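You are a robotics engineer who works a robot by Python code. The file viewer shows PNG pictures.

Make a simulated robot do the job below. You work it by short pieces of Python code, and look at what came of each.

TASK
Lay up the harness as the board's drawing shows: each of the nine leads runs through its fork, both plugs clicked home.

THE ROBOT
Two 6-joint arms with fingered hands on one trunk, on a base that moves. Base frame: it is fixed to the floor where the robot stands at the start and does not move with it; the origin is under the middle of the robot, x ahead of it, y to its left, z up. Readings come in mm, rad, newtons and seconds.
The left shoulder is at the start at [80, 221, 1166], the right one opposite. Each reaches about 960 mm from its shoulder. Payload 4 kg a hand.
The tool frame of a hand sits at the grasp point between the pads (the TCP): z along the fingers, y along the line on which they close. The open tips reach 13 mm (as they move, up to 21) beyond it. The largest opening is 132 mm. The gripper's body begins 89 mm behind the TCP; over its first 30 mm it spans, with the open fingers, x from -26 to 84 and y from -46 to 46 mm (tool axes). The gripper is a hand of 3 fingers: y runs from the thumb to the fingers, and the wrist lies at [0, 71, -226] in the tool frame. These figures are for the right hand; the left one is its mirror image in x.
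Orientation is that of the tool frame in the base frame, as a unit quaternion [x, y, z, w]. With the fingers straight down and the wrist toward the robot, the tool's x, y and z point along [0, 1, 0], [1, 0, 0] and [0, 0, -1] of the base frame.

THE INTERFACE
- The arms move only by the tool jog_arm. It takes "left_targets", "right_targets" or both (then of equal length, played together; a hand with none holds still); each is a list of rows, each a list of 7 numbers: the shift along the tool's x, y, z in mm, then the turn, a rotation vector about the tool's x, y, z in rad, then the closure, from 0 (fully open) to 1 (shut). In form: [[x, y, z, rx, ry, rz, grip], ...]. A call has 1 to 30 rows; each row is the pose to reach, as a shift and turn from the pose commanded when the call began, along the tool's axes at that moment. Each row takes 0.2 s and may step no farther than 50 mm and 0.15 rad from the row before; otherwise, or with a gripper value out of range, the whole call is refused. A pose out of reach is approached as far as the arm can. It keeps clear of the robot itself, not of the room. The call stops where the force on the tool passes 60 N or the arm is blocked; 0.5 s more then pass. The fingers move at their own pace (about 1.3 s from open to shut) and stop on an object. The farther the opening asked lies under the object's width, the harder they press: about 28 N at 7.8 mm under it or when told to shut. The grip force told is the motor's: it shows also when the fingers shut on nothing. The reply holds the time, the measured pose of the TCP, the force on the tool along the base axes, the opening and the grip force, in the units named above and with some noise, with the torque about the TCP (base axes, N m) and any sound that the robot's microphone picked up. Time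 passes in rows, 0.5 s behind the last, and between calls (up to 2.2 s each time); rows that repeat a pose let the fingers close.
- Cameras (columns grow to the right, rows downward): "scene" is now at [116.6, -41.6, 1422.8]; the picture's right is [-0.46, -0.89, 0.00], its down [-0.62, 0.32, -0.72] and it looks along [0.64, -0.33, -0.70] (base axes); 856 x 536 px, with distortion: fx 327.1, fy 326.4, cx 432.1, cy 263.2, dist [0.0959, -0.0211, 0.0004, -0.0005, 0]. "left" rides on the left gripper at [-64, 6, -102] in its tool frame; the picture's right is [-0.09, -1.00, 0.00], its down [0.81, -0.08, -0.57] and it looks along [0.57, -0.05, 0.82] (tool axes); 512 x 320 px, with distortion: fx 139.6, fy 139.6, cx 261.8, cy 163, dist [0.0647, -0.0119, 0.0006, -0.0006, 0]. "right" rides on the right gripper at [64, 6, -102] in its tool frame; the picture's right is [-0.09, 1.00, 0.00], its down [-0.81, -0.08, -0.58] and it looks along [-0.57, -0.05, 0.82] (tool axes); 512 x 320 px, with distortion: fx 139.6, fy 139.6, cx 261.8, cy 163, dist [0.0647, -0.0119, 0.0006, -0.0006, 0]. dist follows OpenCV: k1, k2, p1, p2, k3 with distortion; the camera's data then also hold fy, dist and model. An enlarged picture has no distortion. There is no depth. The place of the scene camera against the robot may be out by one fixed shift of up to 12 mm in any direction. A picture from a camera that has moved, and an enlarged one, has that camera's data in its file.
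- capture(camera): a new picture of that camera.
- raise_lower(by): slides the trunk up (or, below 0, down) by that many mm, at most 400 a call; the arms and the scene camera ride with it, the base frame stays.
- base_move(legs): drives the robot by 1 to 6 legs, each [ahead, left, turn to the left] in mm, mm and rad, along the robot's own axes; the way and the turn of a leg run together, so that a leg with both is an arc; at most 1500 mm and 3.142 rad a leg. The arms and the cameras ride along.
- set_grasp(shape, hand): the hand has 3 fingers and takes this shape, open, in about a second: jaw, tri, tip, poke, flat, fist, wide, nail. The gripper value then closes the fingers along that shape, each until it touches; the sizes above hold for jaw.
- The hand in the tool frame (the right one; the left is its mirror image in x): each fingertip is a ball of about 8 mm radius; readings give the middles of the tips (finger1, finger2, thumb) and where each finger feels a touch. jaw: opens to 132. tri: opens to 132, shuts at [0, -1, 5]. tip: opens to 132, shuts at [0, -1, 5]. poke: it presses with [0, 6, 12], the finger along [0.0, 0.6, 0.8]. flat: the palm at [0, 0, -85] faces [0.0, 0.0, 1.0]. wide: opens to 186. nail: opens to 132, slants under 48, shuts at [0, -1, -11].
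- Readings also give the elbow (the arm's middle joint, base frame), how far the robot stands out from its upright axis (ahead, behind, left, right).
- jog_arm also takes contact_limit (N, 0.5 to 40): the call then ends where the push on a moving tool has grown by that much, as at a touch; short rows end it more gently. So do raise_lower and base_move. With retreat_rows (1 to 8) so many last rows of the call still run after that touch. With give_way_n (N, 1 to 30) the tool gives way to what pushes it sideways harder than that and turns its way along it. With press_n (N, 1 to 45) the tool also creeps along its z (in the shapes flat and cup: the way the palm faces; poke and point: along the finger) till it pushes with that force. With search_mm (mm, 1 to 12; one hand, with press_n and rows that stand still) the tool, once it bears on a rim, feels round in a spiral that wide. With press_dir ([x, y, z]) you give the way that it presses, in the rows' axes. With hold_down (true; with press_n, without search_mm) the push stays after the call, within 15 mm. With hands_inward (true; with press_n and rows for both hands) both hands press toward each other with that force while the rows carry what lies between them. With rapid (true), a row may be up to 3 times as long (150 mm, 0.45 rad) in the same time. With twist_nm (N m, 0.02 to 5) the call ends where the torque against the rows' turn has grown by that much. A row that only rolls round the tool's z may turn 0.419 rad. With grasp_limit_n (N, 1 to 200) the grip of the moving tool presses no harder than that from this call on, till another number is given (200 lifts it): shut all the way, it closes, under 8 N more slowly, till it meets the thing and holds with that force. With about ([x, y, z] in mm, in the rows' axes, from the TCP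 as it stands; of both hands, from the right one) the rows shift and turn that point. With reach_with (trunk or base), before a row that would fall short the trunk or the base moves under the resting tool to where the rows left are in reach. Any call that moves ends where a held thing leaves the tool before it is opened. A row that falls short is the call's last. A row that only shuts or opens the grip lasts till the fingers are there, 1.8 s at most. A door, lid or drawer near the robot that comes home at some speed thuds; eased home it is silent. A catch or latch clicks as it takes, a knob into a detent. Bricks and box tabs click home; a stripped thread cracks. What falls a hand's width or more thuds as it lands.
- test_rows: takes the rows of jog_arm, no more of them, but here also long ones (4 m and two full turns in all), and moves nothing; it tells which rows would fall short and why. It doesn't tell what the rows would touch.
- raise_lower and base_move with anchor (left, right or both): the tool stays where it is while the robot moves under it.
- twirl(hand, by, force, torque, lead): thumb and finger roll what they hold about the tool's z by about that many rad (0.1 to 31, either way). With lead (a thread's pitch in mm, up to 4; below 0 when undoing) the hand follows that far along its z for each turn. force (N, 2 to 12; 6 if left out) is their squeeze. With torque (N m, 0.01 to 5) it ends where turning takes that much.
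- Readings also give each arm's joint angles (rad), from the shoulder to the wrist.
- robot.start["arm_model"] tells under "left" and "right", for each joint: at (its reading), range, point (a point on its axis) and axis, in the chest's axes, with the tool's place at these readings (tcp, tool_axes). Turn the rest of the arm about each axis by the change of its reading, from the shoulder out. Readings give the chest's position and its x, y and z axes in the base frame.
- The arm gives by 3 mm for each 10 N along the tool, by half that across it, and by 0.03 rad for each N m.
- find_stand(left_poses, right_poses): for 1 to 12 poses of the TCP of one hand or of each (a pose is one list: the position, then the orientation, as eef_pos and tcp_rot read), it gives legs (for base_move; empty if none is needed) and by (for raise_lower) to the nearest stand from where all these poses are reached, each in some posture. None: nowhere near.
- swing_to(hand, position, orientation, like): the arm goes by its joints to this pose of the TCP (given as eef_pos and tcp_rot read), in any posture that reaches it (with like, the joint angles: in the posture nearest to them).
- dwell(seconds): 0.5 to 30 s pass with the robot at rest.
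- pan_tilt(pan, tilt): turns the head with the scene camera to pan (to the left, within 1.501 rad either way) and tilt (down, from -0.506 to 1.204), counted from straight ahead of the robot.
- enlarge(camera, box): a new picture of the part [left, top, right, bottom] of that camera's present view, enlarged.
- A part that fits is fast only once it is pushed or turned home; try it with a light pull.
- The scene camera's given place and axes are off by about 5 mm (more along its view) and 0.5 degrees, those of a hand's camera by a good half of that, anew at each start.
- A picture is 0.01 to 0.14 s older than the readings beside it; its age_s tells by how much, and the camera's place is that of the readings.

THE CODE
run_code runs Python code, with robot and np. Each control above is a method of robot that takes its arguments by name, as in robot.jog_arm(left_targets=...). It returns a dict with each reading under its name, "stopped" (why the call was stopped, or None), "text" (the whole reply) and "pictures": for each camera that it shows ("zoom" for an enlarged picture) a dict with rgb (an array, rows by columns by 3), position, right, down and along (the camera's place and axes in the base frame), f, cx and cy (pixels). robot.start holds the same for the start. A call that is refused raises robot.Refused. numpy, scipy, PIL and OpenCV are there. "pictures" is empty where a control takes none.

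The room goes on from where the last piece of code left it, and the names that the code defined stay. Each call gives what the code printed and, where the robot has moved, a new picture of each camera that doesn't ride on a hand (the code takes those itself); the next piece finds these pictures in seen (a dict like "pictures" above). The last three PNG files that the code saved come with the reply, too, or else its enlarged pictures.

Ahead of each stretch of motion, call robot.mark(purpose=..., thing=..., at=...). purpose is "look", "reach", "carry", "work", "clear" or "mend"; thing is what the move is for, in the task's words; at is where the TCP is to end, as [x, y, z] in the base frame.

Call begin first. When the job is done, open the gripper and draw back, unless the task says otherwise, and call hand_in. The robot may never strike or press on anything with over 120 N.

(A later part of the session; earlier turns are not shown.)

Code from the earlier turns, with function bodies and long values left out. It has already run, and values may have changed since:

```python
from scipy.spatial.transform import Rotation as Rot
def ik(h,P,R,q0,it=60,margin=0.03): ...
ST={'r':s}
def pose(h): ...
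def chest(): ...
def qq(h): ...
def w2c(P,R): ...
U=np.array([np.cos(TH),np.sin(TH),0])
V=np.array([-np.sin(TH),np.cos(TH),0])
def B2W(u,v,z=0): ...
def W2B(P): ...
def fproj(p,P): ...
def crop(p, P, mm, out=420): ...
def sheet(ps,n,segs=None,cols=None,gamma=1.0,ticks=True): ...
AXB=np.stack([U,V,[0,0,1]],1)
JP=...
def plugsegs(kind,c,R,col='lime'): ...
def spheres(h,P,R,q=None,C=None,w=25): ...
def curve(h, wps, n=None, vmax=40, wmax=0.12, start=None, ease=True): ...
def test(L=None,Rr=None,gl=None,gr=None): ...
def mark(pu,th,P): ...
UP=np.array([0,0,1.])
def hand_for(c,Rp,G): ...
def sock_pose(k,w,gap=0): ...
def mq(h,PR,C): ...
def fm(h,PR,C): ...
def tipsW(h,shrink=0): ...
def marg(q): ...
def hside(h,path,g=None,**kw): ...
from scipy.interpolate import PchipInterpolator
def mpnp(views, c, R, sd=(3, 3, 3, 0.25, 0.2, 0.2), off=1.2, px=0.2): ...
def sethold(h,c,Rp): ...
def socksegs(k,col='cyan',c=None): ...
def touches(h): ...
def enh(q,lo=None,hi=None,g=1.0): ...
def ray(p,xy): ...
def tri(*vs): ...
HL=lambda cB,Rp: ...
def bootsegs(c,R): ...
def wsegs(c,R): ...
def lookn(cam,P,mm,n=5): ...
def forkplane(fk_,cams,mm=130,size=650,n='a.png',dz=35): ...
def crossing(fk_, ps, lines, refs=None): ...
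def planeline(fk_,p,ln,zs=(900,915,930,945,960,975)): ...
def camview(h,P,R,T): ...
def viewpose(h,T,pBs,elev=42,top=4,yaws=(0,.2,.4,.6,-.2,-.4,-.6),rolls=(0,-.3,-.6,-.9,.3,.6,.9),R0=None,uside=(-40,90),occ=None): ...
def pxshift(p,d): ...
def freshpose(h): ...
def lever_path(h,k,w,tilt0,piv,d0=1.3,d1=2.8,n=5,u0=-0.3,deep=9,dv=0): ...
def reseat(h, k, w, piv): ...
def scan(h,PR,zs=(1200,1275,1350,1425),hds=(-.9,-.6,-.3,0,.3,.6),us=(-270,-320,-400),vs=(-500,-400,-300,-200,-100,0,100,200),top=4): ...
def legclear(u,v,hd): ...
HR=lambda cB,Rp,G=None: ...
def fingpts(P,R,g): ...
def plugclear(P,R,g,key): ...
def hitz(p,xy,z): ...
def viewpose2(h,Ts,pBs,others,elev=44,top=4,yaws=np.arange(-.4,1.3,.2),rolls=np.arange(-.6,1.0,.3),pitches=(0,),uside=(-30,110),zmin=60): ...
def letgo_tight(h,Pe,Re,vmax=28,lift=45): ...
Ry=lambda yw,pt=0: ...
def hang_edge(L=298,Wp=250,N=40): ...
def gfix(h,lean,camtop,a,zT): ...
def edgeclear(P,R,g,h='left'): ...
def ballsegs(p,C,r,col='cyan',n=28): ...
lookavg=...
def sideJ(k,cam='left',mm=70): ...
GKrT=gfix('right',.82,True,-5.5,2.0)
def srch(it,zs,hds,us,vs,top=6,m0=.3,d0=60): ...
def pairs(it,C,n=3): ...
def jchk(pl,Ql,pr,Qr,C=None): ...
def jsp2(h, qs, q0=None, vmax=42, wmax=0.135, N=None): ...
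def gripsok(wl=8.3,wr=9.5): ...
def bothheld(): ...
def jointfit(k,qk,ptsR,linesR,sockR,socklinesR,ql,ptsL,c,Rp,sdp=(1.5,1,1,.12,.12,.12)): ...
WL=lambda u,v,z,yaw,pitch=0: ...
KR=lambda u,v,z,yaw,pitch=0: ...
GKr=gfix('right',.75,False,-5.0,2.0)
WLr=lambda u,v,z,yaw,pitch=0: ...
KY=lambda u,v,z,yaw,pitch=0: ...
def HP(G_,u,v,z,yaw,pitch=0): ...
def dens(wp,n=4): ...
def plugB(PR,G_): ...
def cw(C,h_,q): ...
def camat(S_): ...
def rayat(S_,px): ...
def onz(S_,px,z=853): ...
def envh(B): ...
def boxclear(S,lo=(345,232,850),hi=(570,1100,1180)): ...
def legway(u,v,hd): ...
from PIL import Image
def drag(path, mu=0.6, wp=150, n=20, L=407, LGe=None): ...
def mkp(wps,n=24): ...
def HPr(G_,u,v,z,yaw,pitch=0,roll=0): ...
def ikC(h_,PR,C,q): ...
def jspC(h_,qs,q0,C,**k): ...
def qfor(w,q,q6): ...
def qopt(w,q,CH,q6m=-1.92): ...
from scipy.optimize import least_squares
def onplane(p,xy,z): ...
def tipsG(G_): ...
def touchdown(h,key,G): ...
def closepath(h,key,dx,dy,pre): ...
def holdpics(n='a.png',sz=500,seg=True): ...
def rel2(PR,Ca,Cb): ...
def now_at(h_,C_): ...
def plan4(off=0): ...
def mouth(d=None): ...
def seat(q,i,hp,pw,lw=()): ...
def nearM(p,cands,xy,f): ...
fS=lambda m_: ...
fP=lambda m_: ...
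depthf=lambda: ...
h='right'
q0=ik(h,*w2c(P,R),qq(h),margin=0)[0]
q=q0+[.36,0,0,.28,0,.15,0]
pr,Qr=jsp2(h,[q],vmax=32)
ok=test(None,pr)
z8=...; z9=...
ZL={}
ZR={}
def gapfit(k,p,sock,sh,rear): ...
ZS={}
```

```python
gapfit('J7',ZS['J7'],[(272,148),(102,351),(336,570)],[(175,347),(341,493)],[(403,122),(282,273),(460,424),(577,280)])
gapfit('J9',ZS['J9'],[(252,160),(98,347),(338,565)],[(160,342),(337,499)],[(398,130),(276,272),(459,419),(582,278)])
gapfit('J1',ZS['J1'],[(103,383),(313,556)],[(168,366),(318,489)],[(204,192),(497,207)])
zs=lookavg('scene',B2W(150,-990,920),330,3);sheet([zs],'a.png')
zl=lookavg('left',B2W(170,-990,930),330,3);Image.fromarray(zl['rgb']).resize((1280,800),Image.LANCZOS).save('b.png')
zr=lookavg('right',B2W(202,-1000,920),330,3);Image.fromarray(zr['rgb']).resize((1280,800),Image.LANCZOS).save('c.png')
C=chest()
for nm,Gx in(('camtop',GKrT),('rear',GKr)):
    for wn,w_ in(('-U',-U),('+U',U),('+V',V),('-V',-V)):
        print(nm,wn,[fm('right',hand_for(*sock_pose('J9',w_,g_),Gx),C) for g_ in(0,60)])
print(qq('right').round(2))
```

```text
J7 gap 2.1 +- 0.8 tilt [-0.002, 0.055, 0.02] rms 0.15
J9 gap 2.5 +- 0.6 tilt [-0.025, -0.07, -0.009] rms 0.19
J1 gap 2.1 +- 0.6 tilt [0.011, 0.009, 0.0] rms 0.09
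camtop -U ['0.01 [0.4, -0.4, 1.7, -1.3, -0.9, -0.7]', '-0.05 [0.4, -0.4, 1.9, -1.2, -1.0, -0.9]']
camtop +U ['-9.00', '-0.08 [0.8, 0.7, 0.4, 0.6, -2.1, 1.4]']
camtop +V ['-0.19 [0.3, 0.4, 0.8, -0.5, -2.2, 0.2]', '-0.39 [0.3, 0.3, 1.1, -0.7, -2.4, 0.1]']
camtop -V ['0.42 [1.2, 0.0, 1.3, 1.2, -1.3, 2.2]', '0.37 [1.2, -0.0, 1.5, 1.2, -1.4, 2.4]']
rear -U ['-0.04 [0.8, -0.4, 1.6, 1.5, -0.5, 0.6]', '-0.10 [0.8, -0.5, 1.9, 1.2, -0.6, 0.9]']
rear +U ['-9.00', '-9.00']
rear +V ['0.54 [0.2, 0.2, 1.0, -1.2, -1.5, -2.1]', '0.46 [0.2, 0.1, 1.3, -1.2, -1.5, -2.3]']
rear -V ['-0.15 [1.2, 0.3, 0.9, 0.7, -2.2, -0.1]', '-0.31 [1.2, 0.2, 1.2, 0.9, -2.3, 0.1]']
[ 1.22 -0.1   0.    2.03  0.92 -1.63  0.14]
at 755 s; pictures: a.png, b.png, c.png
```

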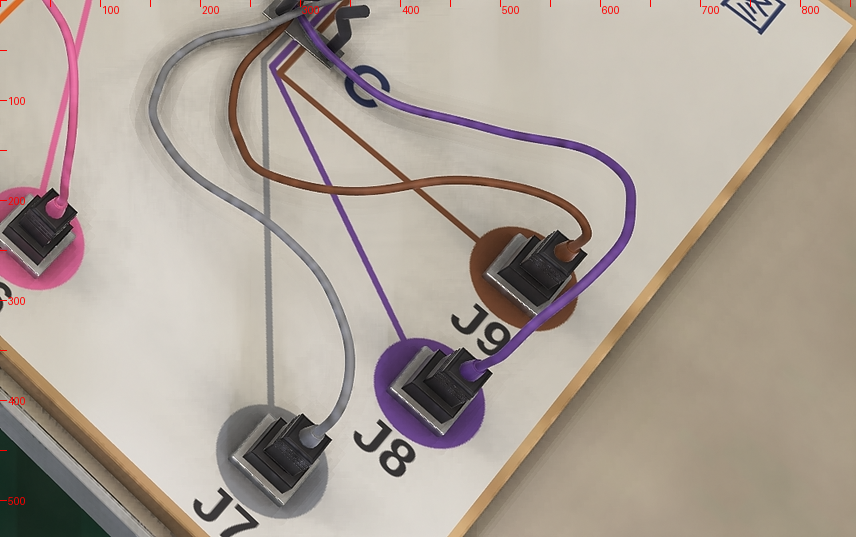

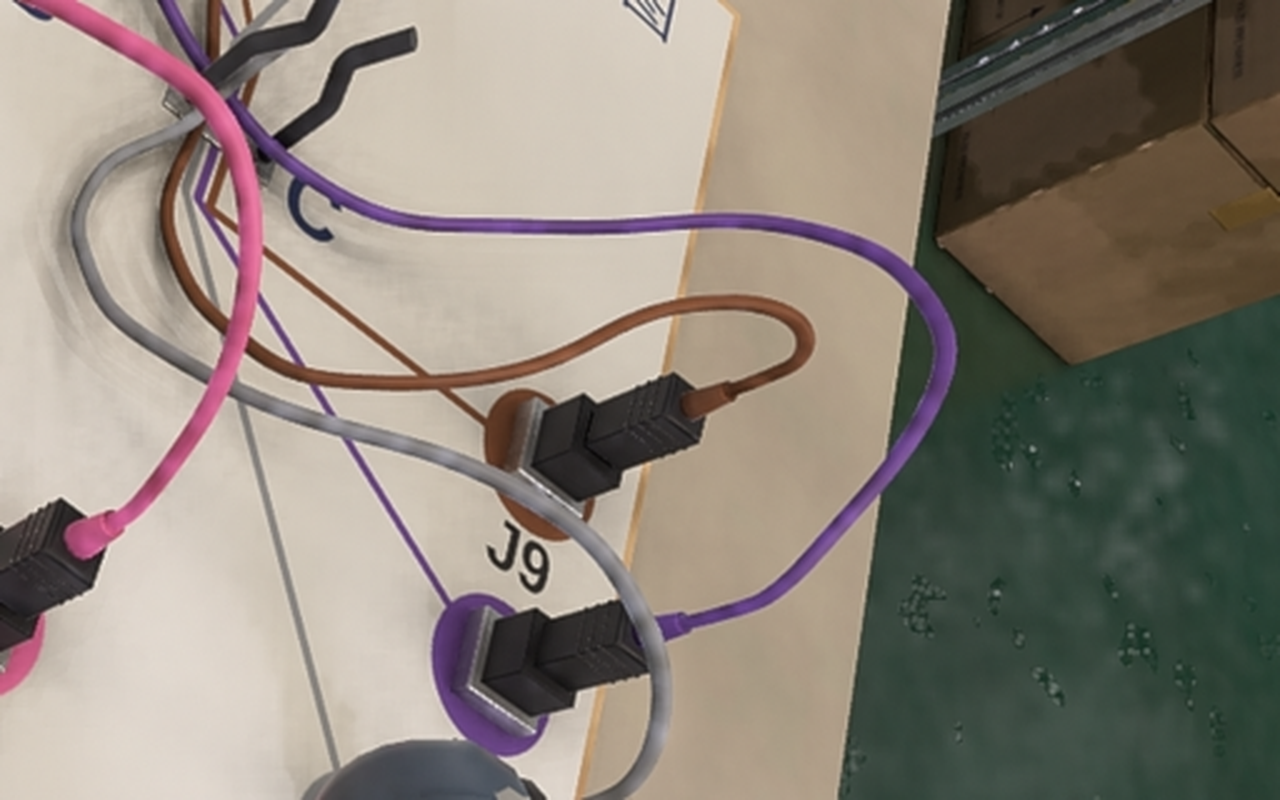

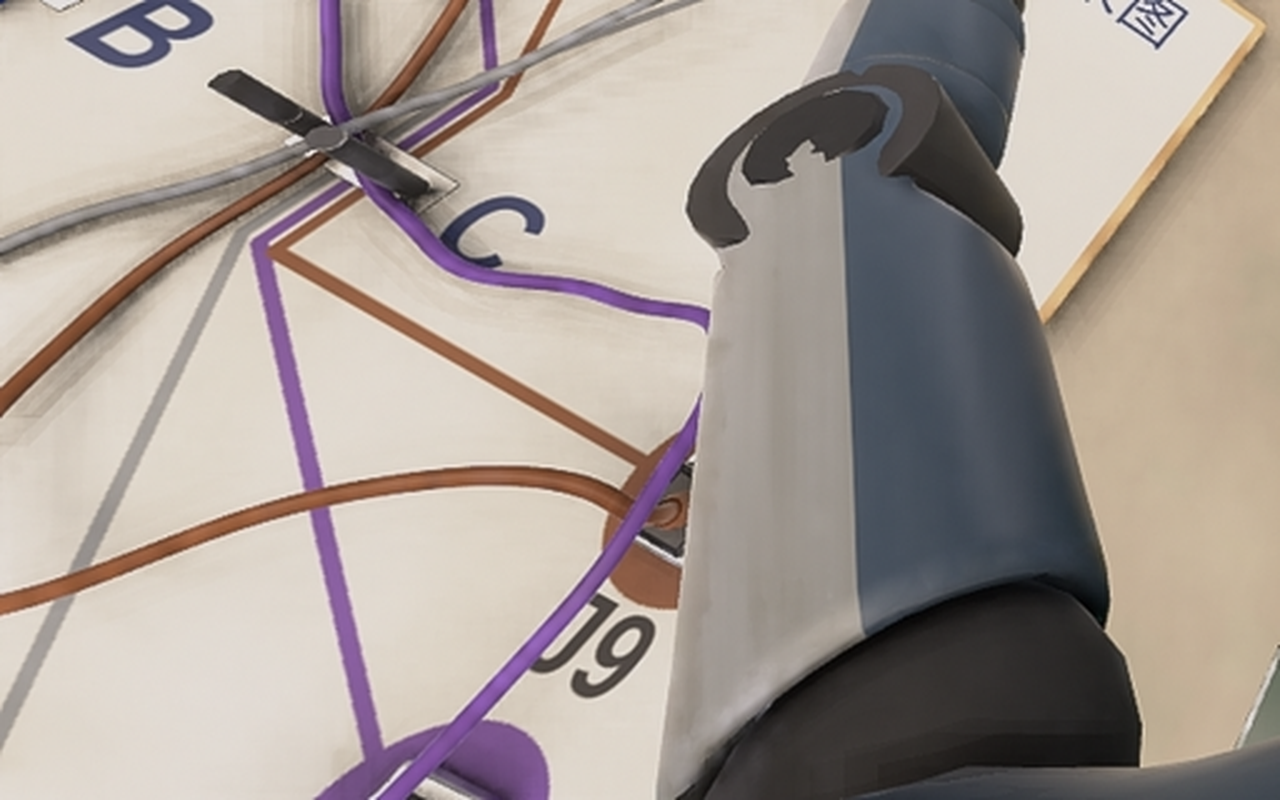

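```python
def dens(pl_,n=200):
    A=np.array(pl_,float);t=np.r_[0,np.cumsum(np.linalg.norm(np.diff(A,axis=0),axis=1))];return PchipInterpolator(t,A)(np.linspace(0,t[-1],n))
def tri(p1,c1,p2,c2,z0):
    out=[];R2=[ray(p2,xy) for xy in dens(c2,400)];last=z0
    for xy in dens(c1,16):
        o,d=ray(p1,xy);cand=[]
        for o2,d2 in R2:
            n=np.cross(d,d2);t=np.cross(o2-o,d2)@n/(n@n);X_=W2B(o+d*t);cand.append((abs((o2-o)@n)/np.linalg.norm(n),X_))
        e,X_=min(cand,key=lambda a:a[0]+.08*np.linalg.norm(a[1]-last));last=X_;out.append(X_)
    return np.array(out)
PU=tri(zs,[(470,370),(505,355),(545,315),(600,265),(630,205),(610,158),(560,142),(480,125),(400,103),(340,60)],zl,np.array([(680,625),(760,602),(830,540),(900,455),(950,360),(920,285),(840,235),(740,219),(600,226),(420,222),(290,165)])/2.5,np.array([127,-1023,921.]))
BRn=tri(zs,[(570,250),(587,232),(560,200),(500,183),(440,182),(350,191),(270,178)],zl,np.array([(720,397),(780,378),(808,340),(770,308),(700,302),(600,335),(480,375),(330,378)])/2.5,np.array([202,-1023,923.]))
print(PU.round().astype(int).tolist());print(BRn.round().astype(int).tolist())
G9=gfix('right',.85,True,-6.0,1.0);c9,R9=sock_pose('J9',-V,2.3);Pg,Rg9=hand_for(c9,R9,G9);h='right'
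print(fm(h,(Pg,Rg9),C))
for back in(0,20,40,70,110):
    S_=spheres(h,Pg-Rg9[:,2]*back,Rg9,None,None,20);print(back,[round(min(np.linalg.norm(dens(L_,150)-W2B(c_),axis=1).min()-r_ for c_,r_ in S_)) for L_ in(PU,BRn)])
```

```text
[[124, -1025, 920], [132, -1029, 935], [143, -1028, 947], [156, -1028, 956], [171, -1030, 962], [186, -1028, 968], [206, -1025, 964], [224, -1015, 955], [231, -1004, 943], [225, -990, 939], [226, -978, 923], [223, -966, 914], [218, -952, 907], [218, -938, 894], [220, -923, 885], [224, -906, 879]]
[[199, -1025, 921], [201, -1023, 937], [200, -1014, 945], [199, -1004, 946], [196, -996, 945], [189, -987, 947], [176, -979, 957], [163, -971, 966], [151, -963, 974], [139, -956, 981], [127, -950, 988], [117, -944, 992], [107, -937, 995], [99, -930, 1000], [90, -922, 1005], [83, -914, 1011]]
[[-5.6, 13.4, 1.5], [-6.4, -12.8, 0.5], [2.7, 9.7, 14.0]]
0.40 [1.2, 0.0, 1.3, 1.2, -1.3, 2.2]
0 [21, 17]
20 [25, 17]
40 [26, 27]
70 [38, 49]
110 [69, 85]
at 755 s; pictures: none, as the robot has not moved
```

```python
q0=ik(h,*w2c(*pose(h)),qq(h),margin=0)[0];zb=Rg9[:,2]
qa=mq(h,(Pg-zb*125,Rg9),C);qb=mq(h,(Pg-zb*75,Rg9),C);qc=mq(h,(Pg-zb*34,Rg9),C);qm=q0+(qa-q0)*np.array([.6,.45,0,.45,.6,.6,.6])
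pr,Qr=jsp2(h,[qm,qa,qb,qc],vmax=26,wmax=.135);print(len(pr),[W2B(p[0]).round().astype(int).tolist() for p in pr]);jchk([pose('left')],[qq('left')],pr,Qr)
print([round(min(np.linalg.norm(dens(PU,80)-W2B(c_),axis=1).min()-r_ for c_,r_ in spheres(h,*p,None,None,25))) for p in pr],[round(marg(q_),2) for q_ in Qr][::3])
g=list(np.minimum(.8,np.linspace(.08,1.6,len(pr))));ok=test(None,pr,None,.8)
if ok:
    mark('mend','brown black plug in J9 (stands 2 mm proud)',Pg);r=hside(h,pr,g);print(freshpose(h),qq(h).round(2))
    cs=B2W(*JP['J9'])+UP*8;z9r=crop(lookavg(h,cs,80,5),cs,56,800);sheet([enh(z9r,g=.5)],'a.png',socksegs('J9')+plugsegs('k',c9,R9))
    ZR={}
    for k in('J8','J7'):
        cs=B2W(*JP[k])+UP*6;print(k,camview('right',*pose('right'),cs));ZR[k]=crop(lookavg('right',cs,90,6),cs,48,620)
    sheet([enh(ZR[k],g=.45) for k in ZR],'b.png')
```

```text
25 [[312, -1087, 1149], [312, -1095, 1141], [311, -1104, 1130], [309, -1112, 1118], [306, -1120, 1106], [302, -1126, 1094], [297, -1131, 1082], [291, -1135, 1071], [285, -1137, 1060], [278, -1139, 1050], [271, -1139, 1040], [264, -1139, 1032], [257, -1137, 1025], [250, -1135, 1020], [244, -1133, 1017], [238, -1130, 1015], [233, -1127, 1014], [229, -1123, 1014], [225, -1119, 1013], [221, -1115, 1010], [216, -1104, 993], [214, -1087, 974], [212, -1070, 955], [210, -1057, 941], [209, -1050, 933]]
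arm-arm 210@0 left clear 1015@0 right clear 48@24
[180, 178, 175, 171, 167, 163, 159, 152, 145, 138, 131, 124, 118, 113, 109, 105, 102, 99, 95, 90, 72, 50, 33, 25, 23] [np.float64(0.3), np.float64(0.31), np.float64(0.33), np.float64(0.36), np.float64(0.38), np.float64(0.42), np.float64(0.45), np.float64(0.45), np.float64(0.41)]
test: every row is in reach
t 760.9 stopped  ['stops so far: 1']
  right [  209.  -1050.9   932.8] F(uvz) [ 0.2 -0.5  0.5] w 25.8 g 0.1 miss [-0.2 -0.8 -0.6] 0.008
[-0.9  0.4  0. ] [ 1.27  0.02  0.    1.39  1.14 -1.35  2.26]
J8 (array([  237., -1162.,   968.]), array([320., 148.]), 22, 192)
J7 (array([  237., -1162.,   968.]), array([347., 165.]), 16, 261)
at 761 s; pictures: scene, a.png, b.png
```

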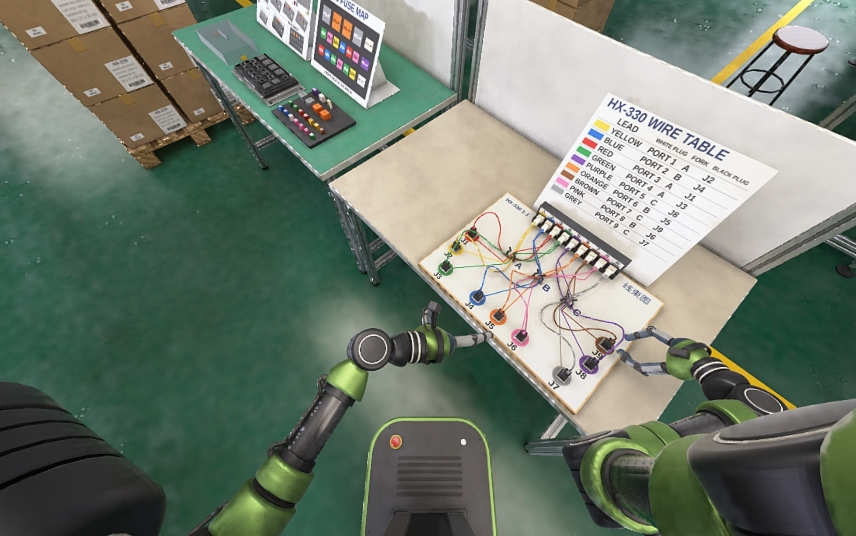

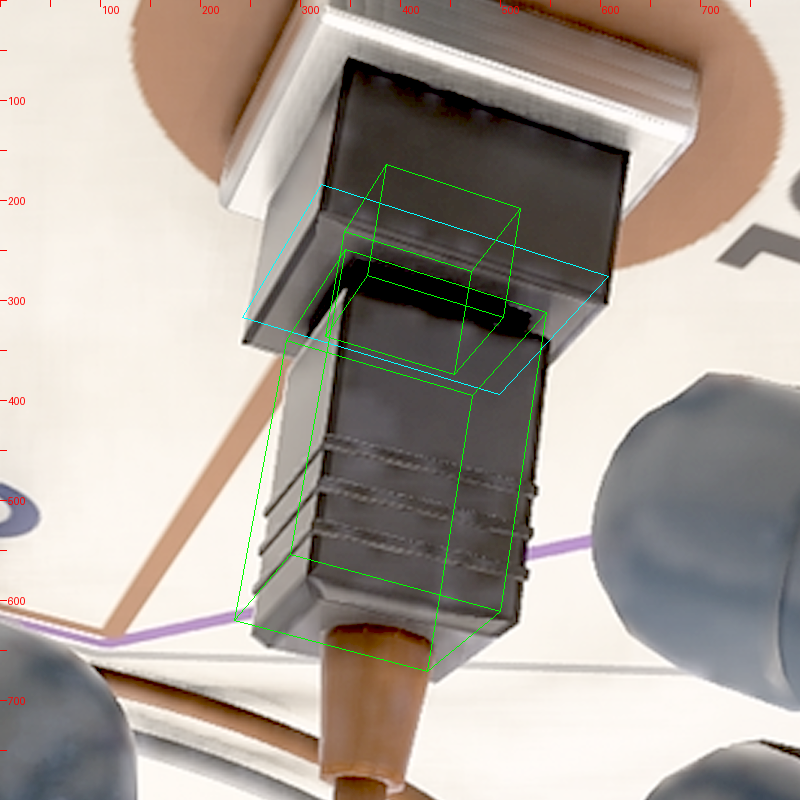

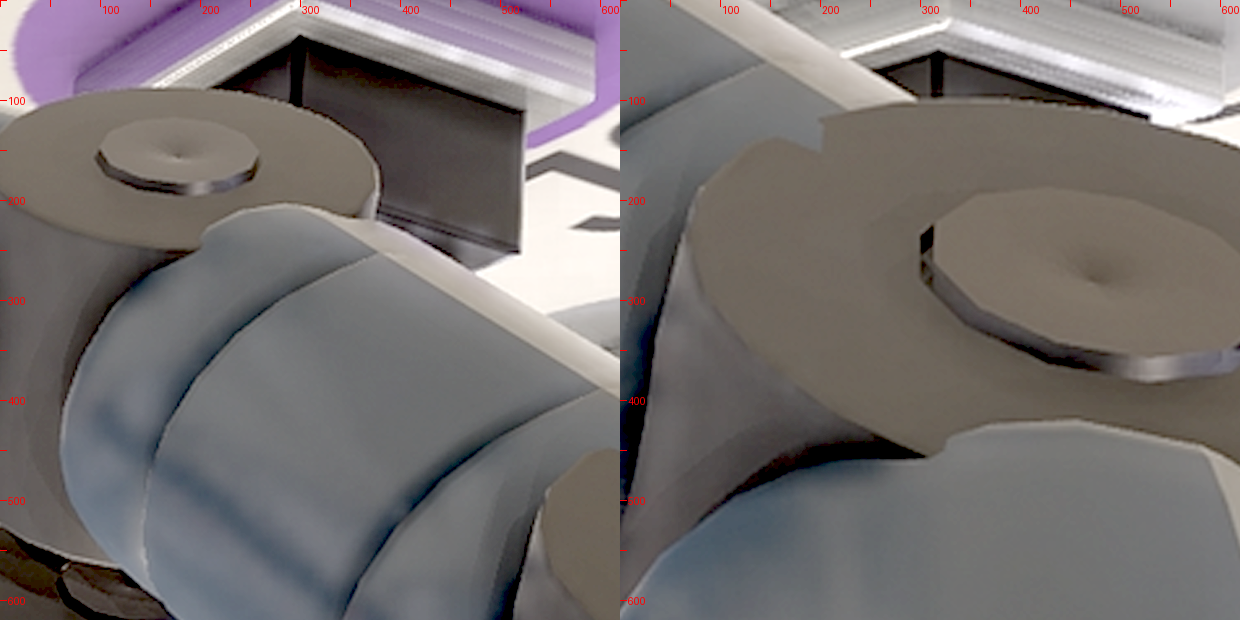

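```python
gapfit('J9',z9r,[(318,213),(607,303),(243,343)],[(346,288),(549,342),(287,379)],[(310,585),(519,624),(251,637)])
pk=[((11,7.25,7.25),(346,288)),((11,-7.25,7.25),(549,342)),((11,7.25,-7.25),(287,379)),((-10,7.25,7.25),(310,583)),((-10,-7.25,7.25),(519,624)),((-10,7.25,-7.25),(251,637))]
cK,RK=mpnp([(z9r,pk,[])],c9,R9,sd=(3,3,1.2,.05,.08,.08));print(W2B(cK))
Pg,Rg9=hand_for(cK,R9,G9);P,R=pose(h);path=curve(h,[(Pg-zb*14,Rg9),(Pg,Rg9)],vmax=7)
r=hside(h,path,list(np.linspace(.8,.835,len(path))),contact_limit=4);print(freshpose(h),[(R9.T@(t-cK)).round(1).tolist() for t,_ in tipsW(h)])
cs=B2W(*JP['J9'])+UP*10;z9r=crop(lookavg(h,cs,80,5),cs,56,800);sheet([enh(z9r,g=.5)],'a.png',plugsegs('k',cK,RK))
```

```text
J9 gap 2.4 +- 0.2 tilt [-0.004, -0.049, -0.007] rms 0.21
pnp d [-1.8 -1.2 -1. ] [0.006, 0.015, 0.044] off [] sd [0.43 0.22 0.84 0.01 0.01 0.01] res [ 0.1 -0.  -0.1 -0.1  0.  -0.2  0.  -0.2 -0.1  0.2  0.1  0.6]
[  200.78 -1022.05   904.57]
t 762.6 stopped  ['stops so far: 1']
  right [  204.8 -1029.7   910.9] F(uvz) [-0.7 -0.7  0.1] w 21.7 g 0.1 miss [-0.8 -0.9  0.8] 0.004
[ 0.3 -0.   0. ] [[9.0, -8.8, 19.7], [-5.7, -18.7, 2.8], [-7.4, 21.5, -2.4]]
at 763 s; pictures: scene, a.png
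```

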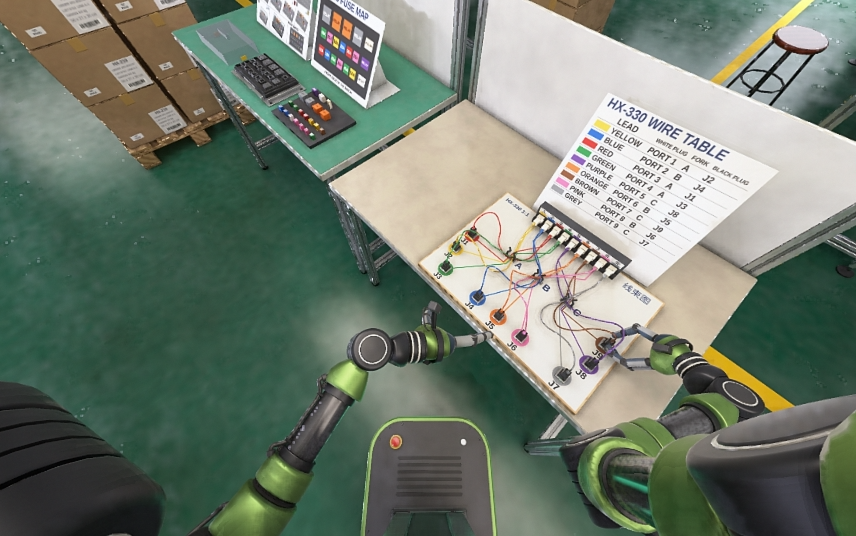

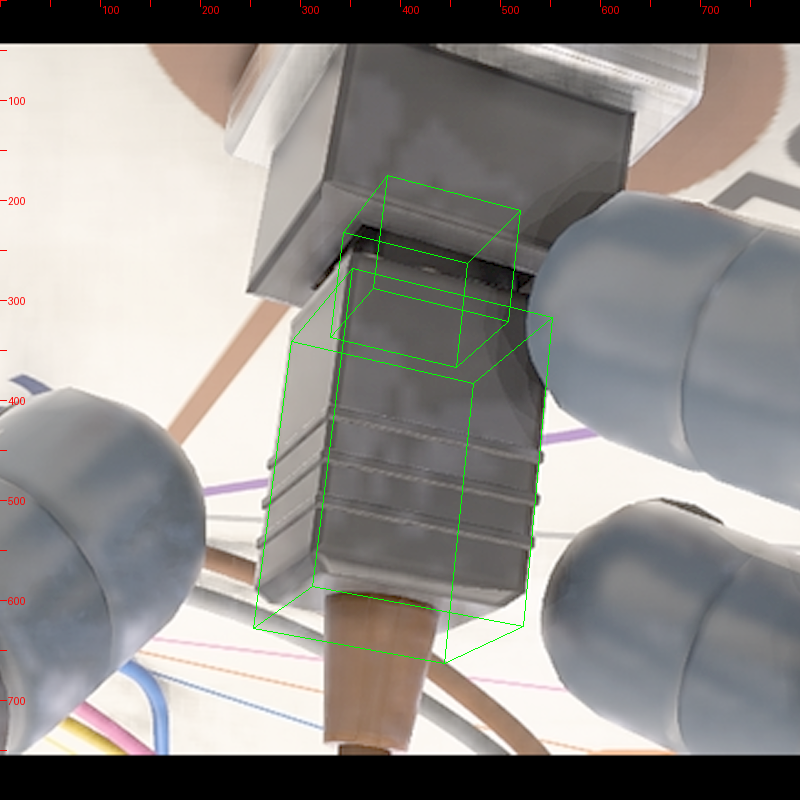

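```python
cK=cK-UP*1.2;P,R=pose(h);d=-UP*1.8+R9[:,1]*-1.0
r=hside(h,[(P+d*.6,R),(P+d,R),(P+d,R),(P+d,R)],[.86,.92,1,1],grasp_limit_n=22);freshpose(h);sethold(h,cK,R9);touches(h)
P,R=pose(h);r=hside(h,[(P+V*1.5+U*.6,R)]*8,press_n=18,press_dir=(R.T@-UP).tolist());print(freshpose(h));touches(h)
cs=B2W(*JP['J9'])+UP*10;z9r=crop(lookavg(h,cs,80,5),cs,56,800);sheet([enh(z9r,g=.5)],'a.png')
cs=B2W(*JP['J9'])+UP*6;z9=crop(lookavg('left',cs,90,8),cs,52,800);sheet([enh(z9,g=.5)],'b.png')
```

```text
t 764.6 stopped  ['right_mean force: [-2.43, -1.13, 0.08]', 'right_touch: [[9.4, 15.5, 13.4], [-9.4, 8.5, 2.6], [-1.9, -5.5, 3.0]]', 'stops so far: 1']
  right [  203.1 -1030.3   908.6] F(uvz) [-1.3 -0.6 -0.3] w 14.8 g 16.8 miss [-1.  -0.5 -0.5] 0.0
tips [[9.9, -8.3, 17.9], [-6.8, -14.5, 1.1], [-5.7, 11.9, 1.7]]
right contacts on plug [[14.1, -8.9, 10.3], [-7.3, -9.4, 2.4], [-5.3, 6.4, 1.9]]
t 766.4 stopped  ['right_mean force: [-5.82, -3.02, 16.02]', 'right_touch: [[10.0, 15.5, 14.2], [-10.1, 8.4, 3.3], [-2.7, -3.9, 2.1]]', 'stops so far: 1']
  right [  204.5 -1030.2   904.6] F(uvz) [-6.4 -4.5 17.7] w 15.7 g 21.7 miss [ 0.7 -2.5 -3.9] 0.005
[-0.2  0.1  2.2]
right contacts on plug [[15.0, -8.7, 10.1], [-7.3, -9.6, 1.4], [-6.1, 4.7, 2.6]]
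at 766 s; pictures: scene, a.png, b.png
```

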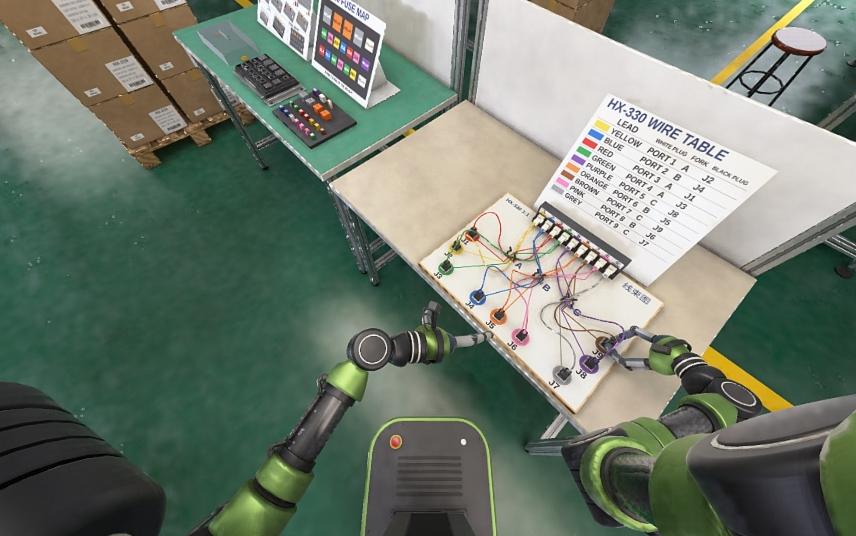

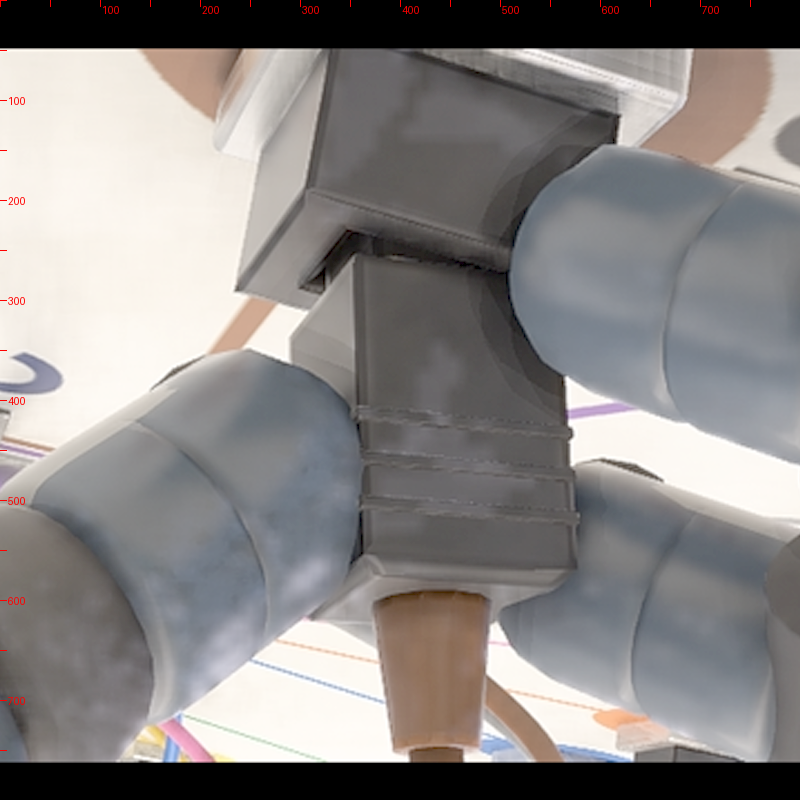

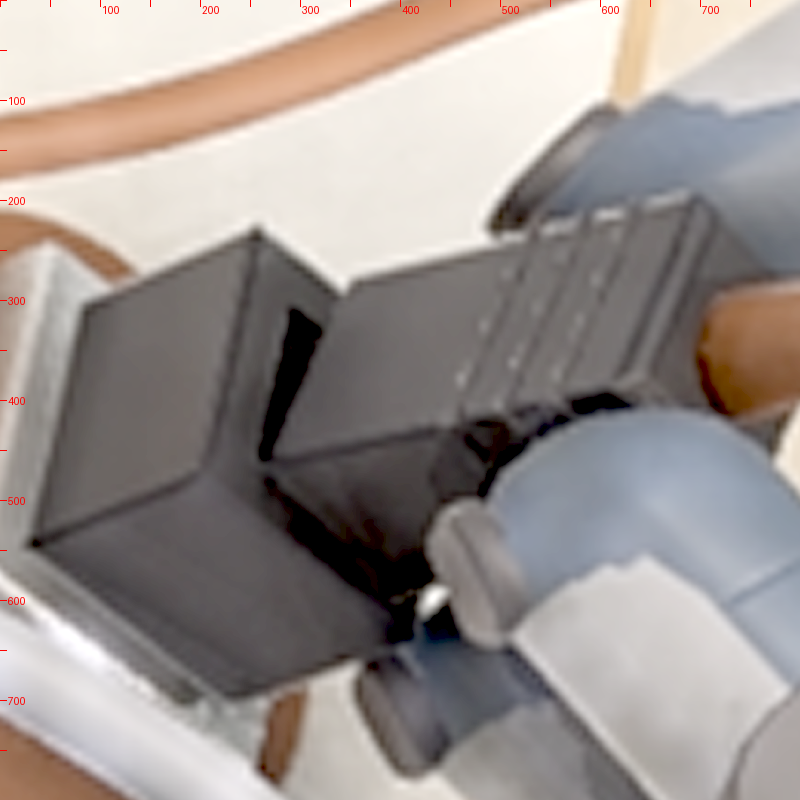

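```python
P,R=pose(h);path=[(P+UP*5,R),(P+UP*10+U*.8,R),(P+UP*11.5+U*1,R),(P+UP*16+U*1,R),(P+UP*21+U*1,R)]
r=hside(h,path,[.97,.91,.865,.86,.86]);print(freshpose(h))
cs=B2W(*JP['J9'])+UP*14;z9r=crop(lookavg(h,cs,85,5),cs,62,800);sheet([enh(z9r,g=.5)],'a.png',socksegs('J9'))
cs=B2W(*JP['J9'])+UP*10;z9=crop(lookavg('left',cs,90,8),cs,62,800);sheet([enh(z9,g=.5)],'b.png')
```

```text
t 768.0 stopped  ['stops so far: 1']
  right [  206.6 -1028.9   920.6] F(uvz) [-0.4 -0.9  0.7] w 18.3 g 0.0 miss [ 1.3  1.2 -7.2] 0.007
[-1.  -0.5  1. ]
at 768 s; pictures: scene, a.png, b.png
```

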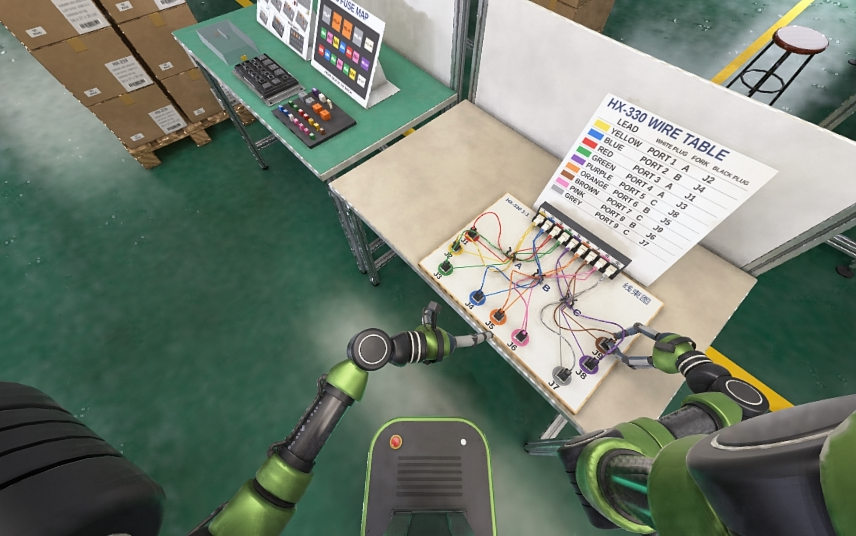

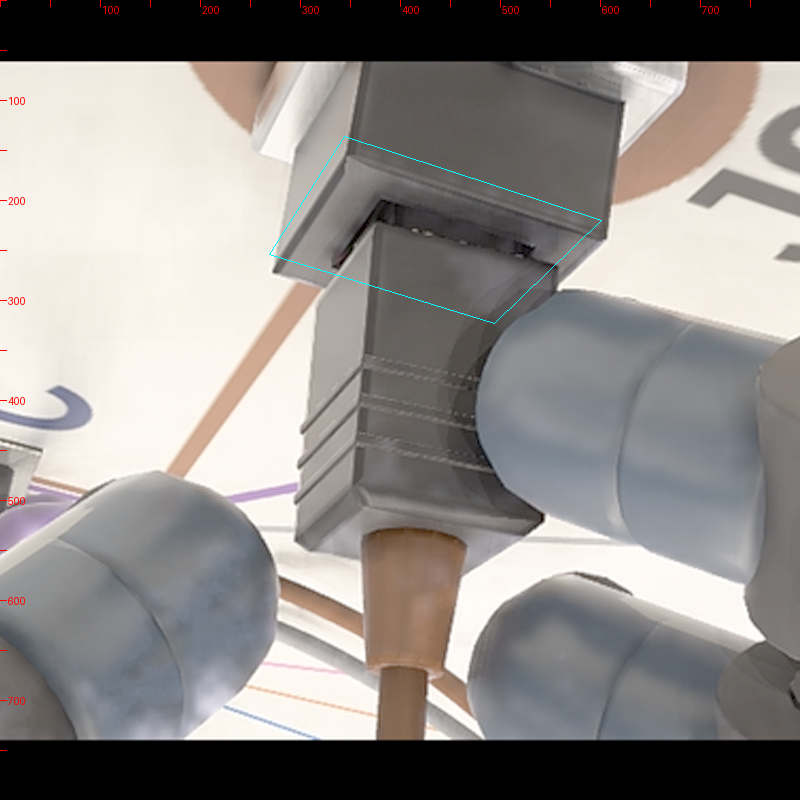

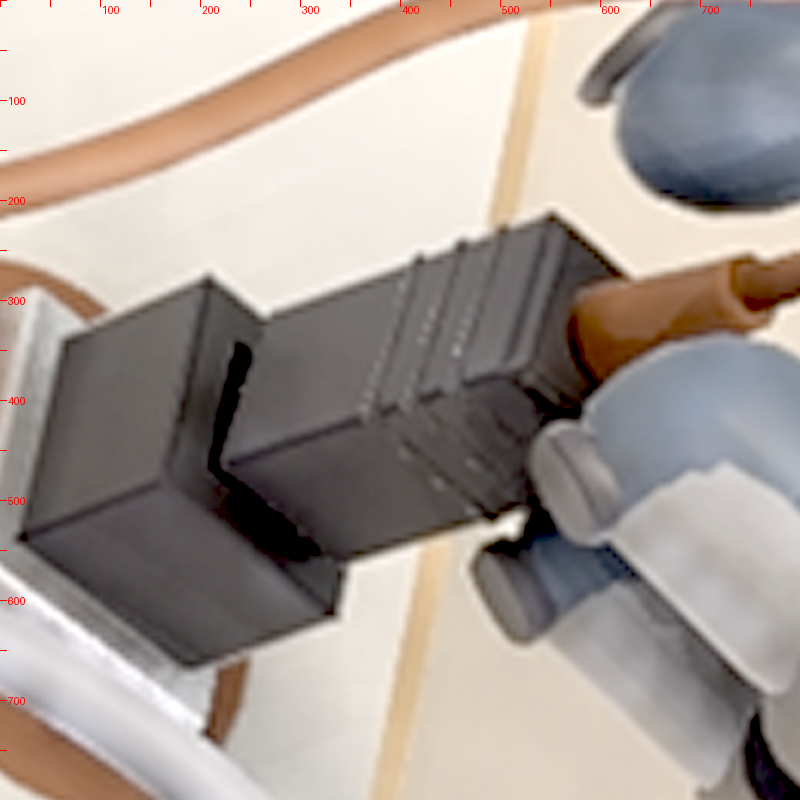

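```python
gapfit('J9',z9r,[(347,156),(607,238),(273,272)],[(377,224),(557,265),(316,309)],[(357,487),(545,518),(294,541)])
pk=[((11,7.25,7.25),(377,224)),((11,-7.25,7.25),(557,265)),((11,7.25,-7.25),(316,309)),((-10,7.25,7.25),(357,487)),((-10,-7.25,7.25),(545,518)),((-10,7.25,-7.25),(294,541))]
cK,RK=mpnp([(z9r,pk,[])],cK,R9,sd=(3,3,1.0,.05,.08,.08));print(W2B(cK))
P,R=pose(h);print([(R9.T@(t-cK)).round(1).tolist() for t,_ in tipsW(h)])
TT=np.array([(0.1,-9.3,2.8),(-12,8.6,4.6),(12,7.5,4.6)]);m=(TT[0]+TT[1])/2
Rn9=Rot.from_rotvec(R9[:,2]*.12).as_matrix()@Rot.from_rotvec(R9[:,1]*-.05).as_matrix()@R;Pn9=cK+R9@[-16.3,.2,.2]-Rn9@m
print((R9.T@((Pn9+TT@Rn9.T)-cK).T).T.round(1),(AXB.T@(Pn9-P)).round(1))
path=curve(h,[(Pn9,Rn9)],n=3);path+=[path[-1]]*2
r=hside(h,path,[.875,.9,.93,.96,.972],grasp_limit_n=15);print(freshpose(h),[(R9.T@(t-cK)).round(1).tolist() for t,_ in tipsW(h)]);sethold(h,cK,R9);touches(h)
cs=B2W(*JP['J9'])+UP*14;z9r=crop(lookavg(h,cs,85,5),cs,62,800);sheet([enh(z9r,g=.5)],'a.png')
cs=B2W(*JP['J9'])+UP*10;z9=crop(lookavg('left',cs,90,8),cs,62,800);sheet([enh(z9,g=.5)],'b.png')
```

```text
J9 gap 2.5 +- 0.2 tilt [0.048, -0.078, -0.016] rms 0.19
pnp d [-0.4 -1.   0.3] [0.014, 0.053, 0.076] off [] sd [0.34 0.22 0.68 0.01 0.01 0.01] res [ 0.  -0.1 -0.3  0.1  0.1 -0.2  0.1 -0.2 -0.2  0.2  0.2  0.3]
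[  199.79 -1022.39   903.76]
[[-2.7, -5.4, 18.0], [-17.9, -14.5, 2.6], [-18.7, 19.3, -0.7]]
[[-16.5  11.    1.5]
 [-16.1 -10.6  -1.1]
 [ -3.5   2.1  14.9]] [-3.1  0.3 -2. ]
t 769.6 stopped  ['right_mean force: [-2.47, -0.44, 2.08]', 'right_touch: [[7.2, 13.1, 14.2], [-7.8, 6.2, 10.0], [-2.7, -3.8, 3.5]]', 'stops so far: 1']
  right [  202.  -1029.6   919. ] F(uvz) [-3.   0.6  2.2] w 10.9 g 14.9 miss [-0.6 -0.5 -0.6] 0.005
[0.6 0.2 0.4] [[-1.1, -3.8, 17.0], [-17.2, -10.2, -0.1], [-18.0, 9.7, 3.6]]
tips [[-1.1, -3.8, 17.0], [-17.2, -10.2, -0.1], [-18.0, 9.7, 3.6]]
right contacts on plug [[3.4, -5.1, 8.2], [-10.1, -6.4, -2.1], [-15.5, 4.8, 1.6]]
at 770 s; pictures: scene, a.png, b.png
```

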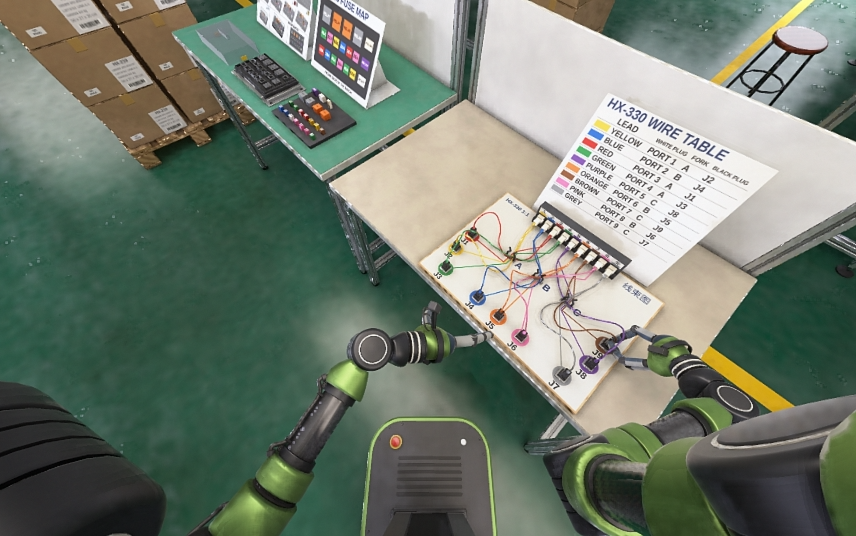

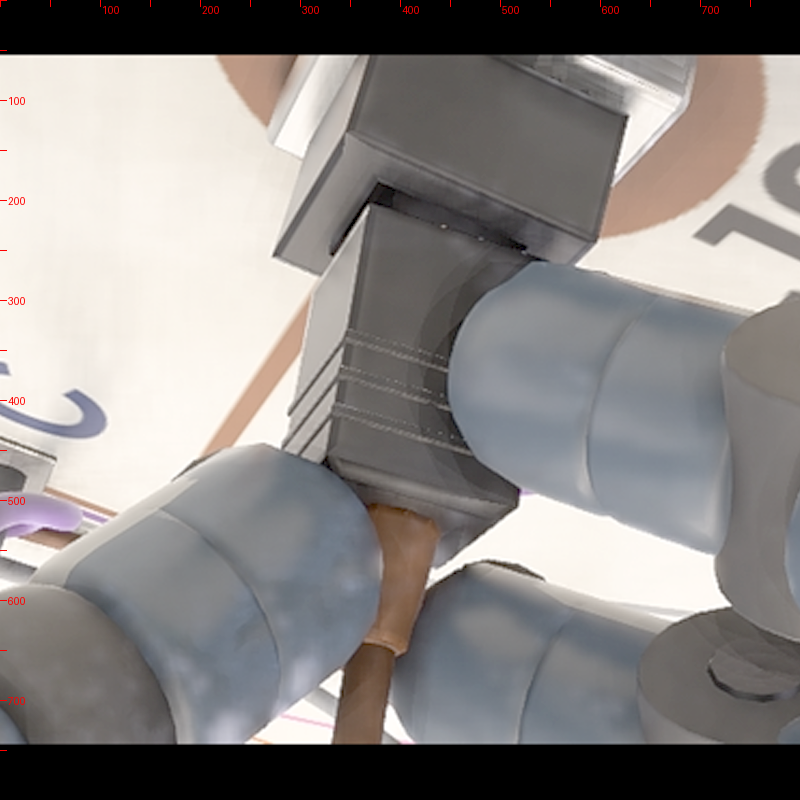

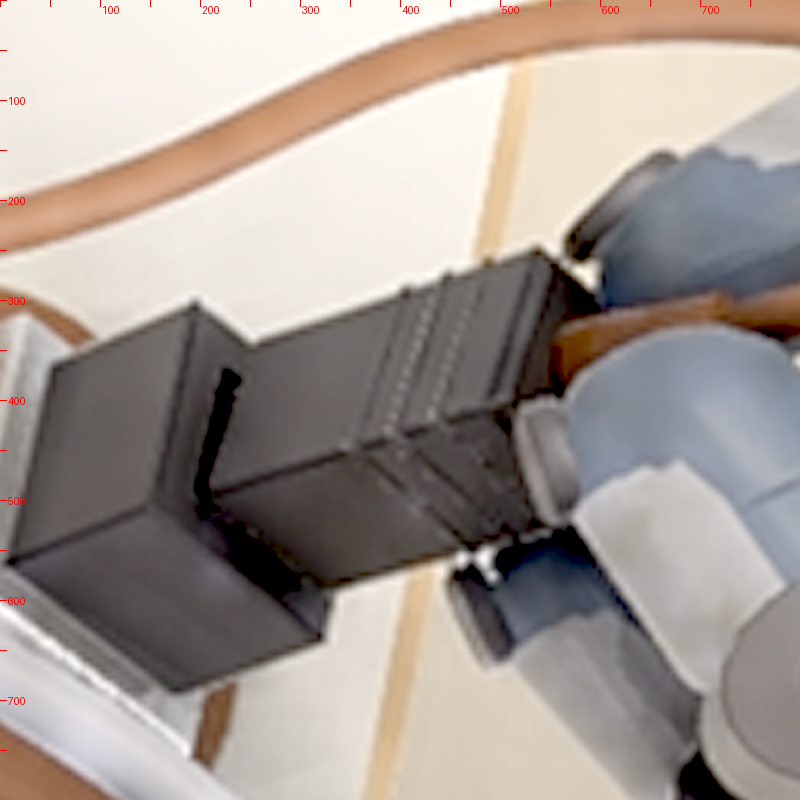

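```python
P,R=pose(h);r=hside(h,[(P+V*.4+U*.7,R)]+[(P+V*.8+U*1.4,R)]*8,.972,press_n=20,press_dir=(R.T@-UP).tolist());print(freshpose(h));touches(h)
cs=B2W(*JP['J9'])+UP*14;z9r=crop(lookavg(h,cs,85,5),cs,62,800);sheet([enh(z9r,g=.5)],'a.png')
cs=B2W(*JP['J9'])+UP*10;z9=crop(lookavg('left',cs,90,8),cs,62,800);sheet([enh(z9,g=.5)],'b.png')
```

```text
t 771.7 stopped  ['right_mean force: [-7.88, -0.46, 18.19]', 'right_touch: [[6.4, 12.1, 12.6], [-6.9, 5.1, 11.5], [-2.4, -3.9, 3.2]]', 'stops so far: 1']
  right [  200.3 -1029.2   917.4] F(uvz) [-8.1 -0.7 20.7] w 11.3 g 15.0 miss [-3.7 -0.5 -2. ] 0.009
[1.4 0.1 0.4]
right contacts on plug [[1.4, -4.6, 8.3], [-8.8, -5.0, -2.8], [-15.6, 5.1, 2.0]]
at 772 s; pictures: scene, a.png, b.png
```

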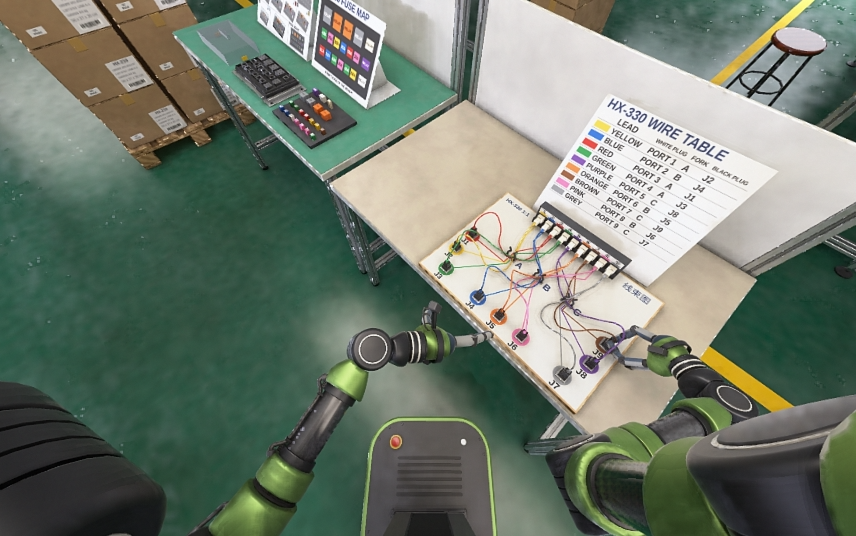

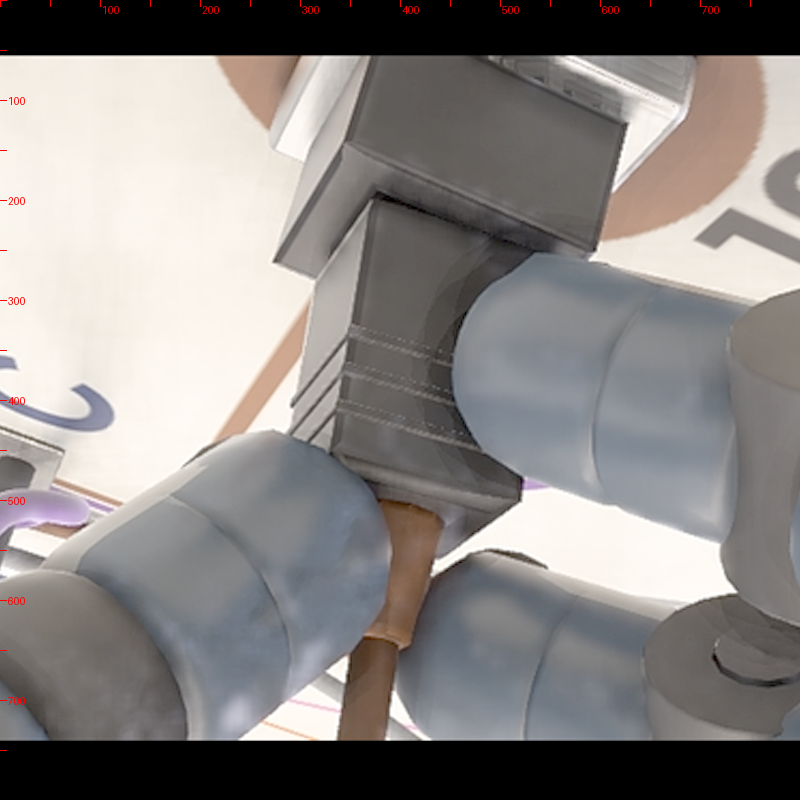

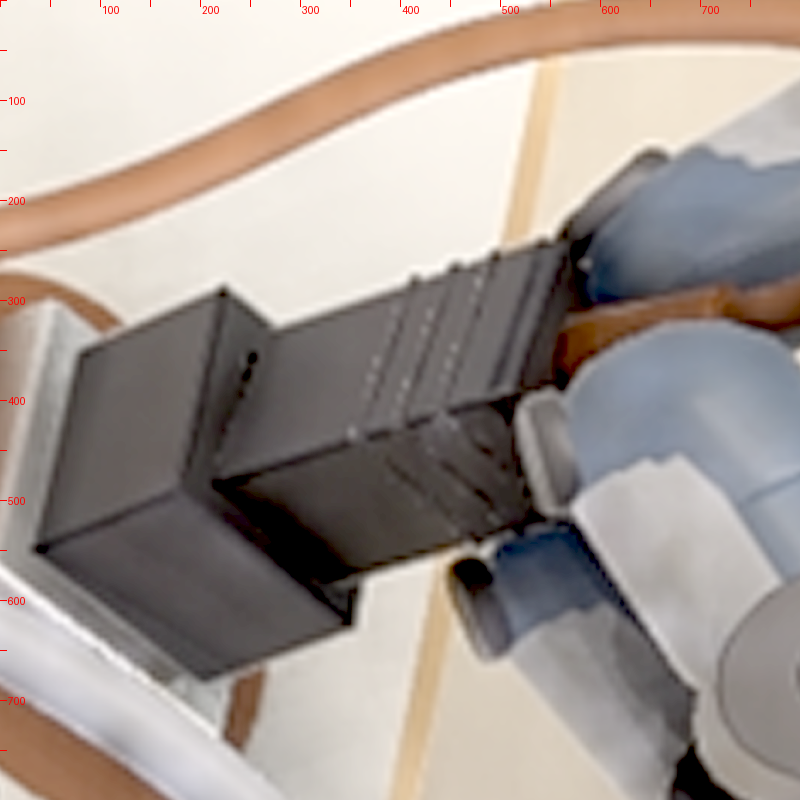

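```python
P,R=pose(h);r=hside(h,[(P+U*a,R) for a in(.6,1.2,1.8,2.2,2.2,2.2,2.2,2.2)],.945,press_n=20,press_dir=(R.T@-UP).tolist());print(freshpose(h),ST['r']['right_fingertips']);touches(h)
cs=B2W(*JP['J9'])+UP*14;z9r=crop(lookavg(h,cs,85,5),cs,62,800);sheet([enh(z9r,g=.5)],'a.png')
cs=B2W(*JP['J9'])+UP*10;z9=crop(lookavg('left',cs,90,8),cs,62,800);sheet([enh(z9,g=.5)],'b.png')
```

```text
t 773.6 stopped  ['right_mean force: [-9.94, -0.43, 19.94]', 'right_touch: [[7.7, 12.5, 13.8], [-6.5, 5.2, 10.7], [-3.6, -3.9, 3.6]]', 'stops so far: 1']
  right [  202.5 -1028.4   917.6] F(uvz) [-9.7 -1.9 19.4] w 11.5 g 15.2 miss [-1.4  0.6 -0.2] 0.003
[-0.7 -0.9  1.6] [[11.4, 14.0, 5.2], [-12.8, 7.4, 3.0], [0.0, -9.3, 0.4]]
right contacts on plug [[3.2, -4.3, 8.6], [-9.2, -4.9, -2.0], [-15.9, 4.5, 0.9]]
at 774 s; pictures: scene, a.png, b.png
```

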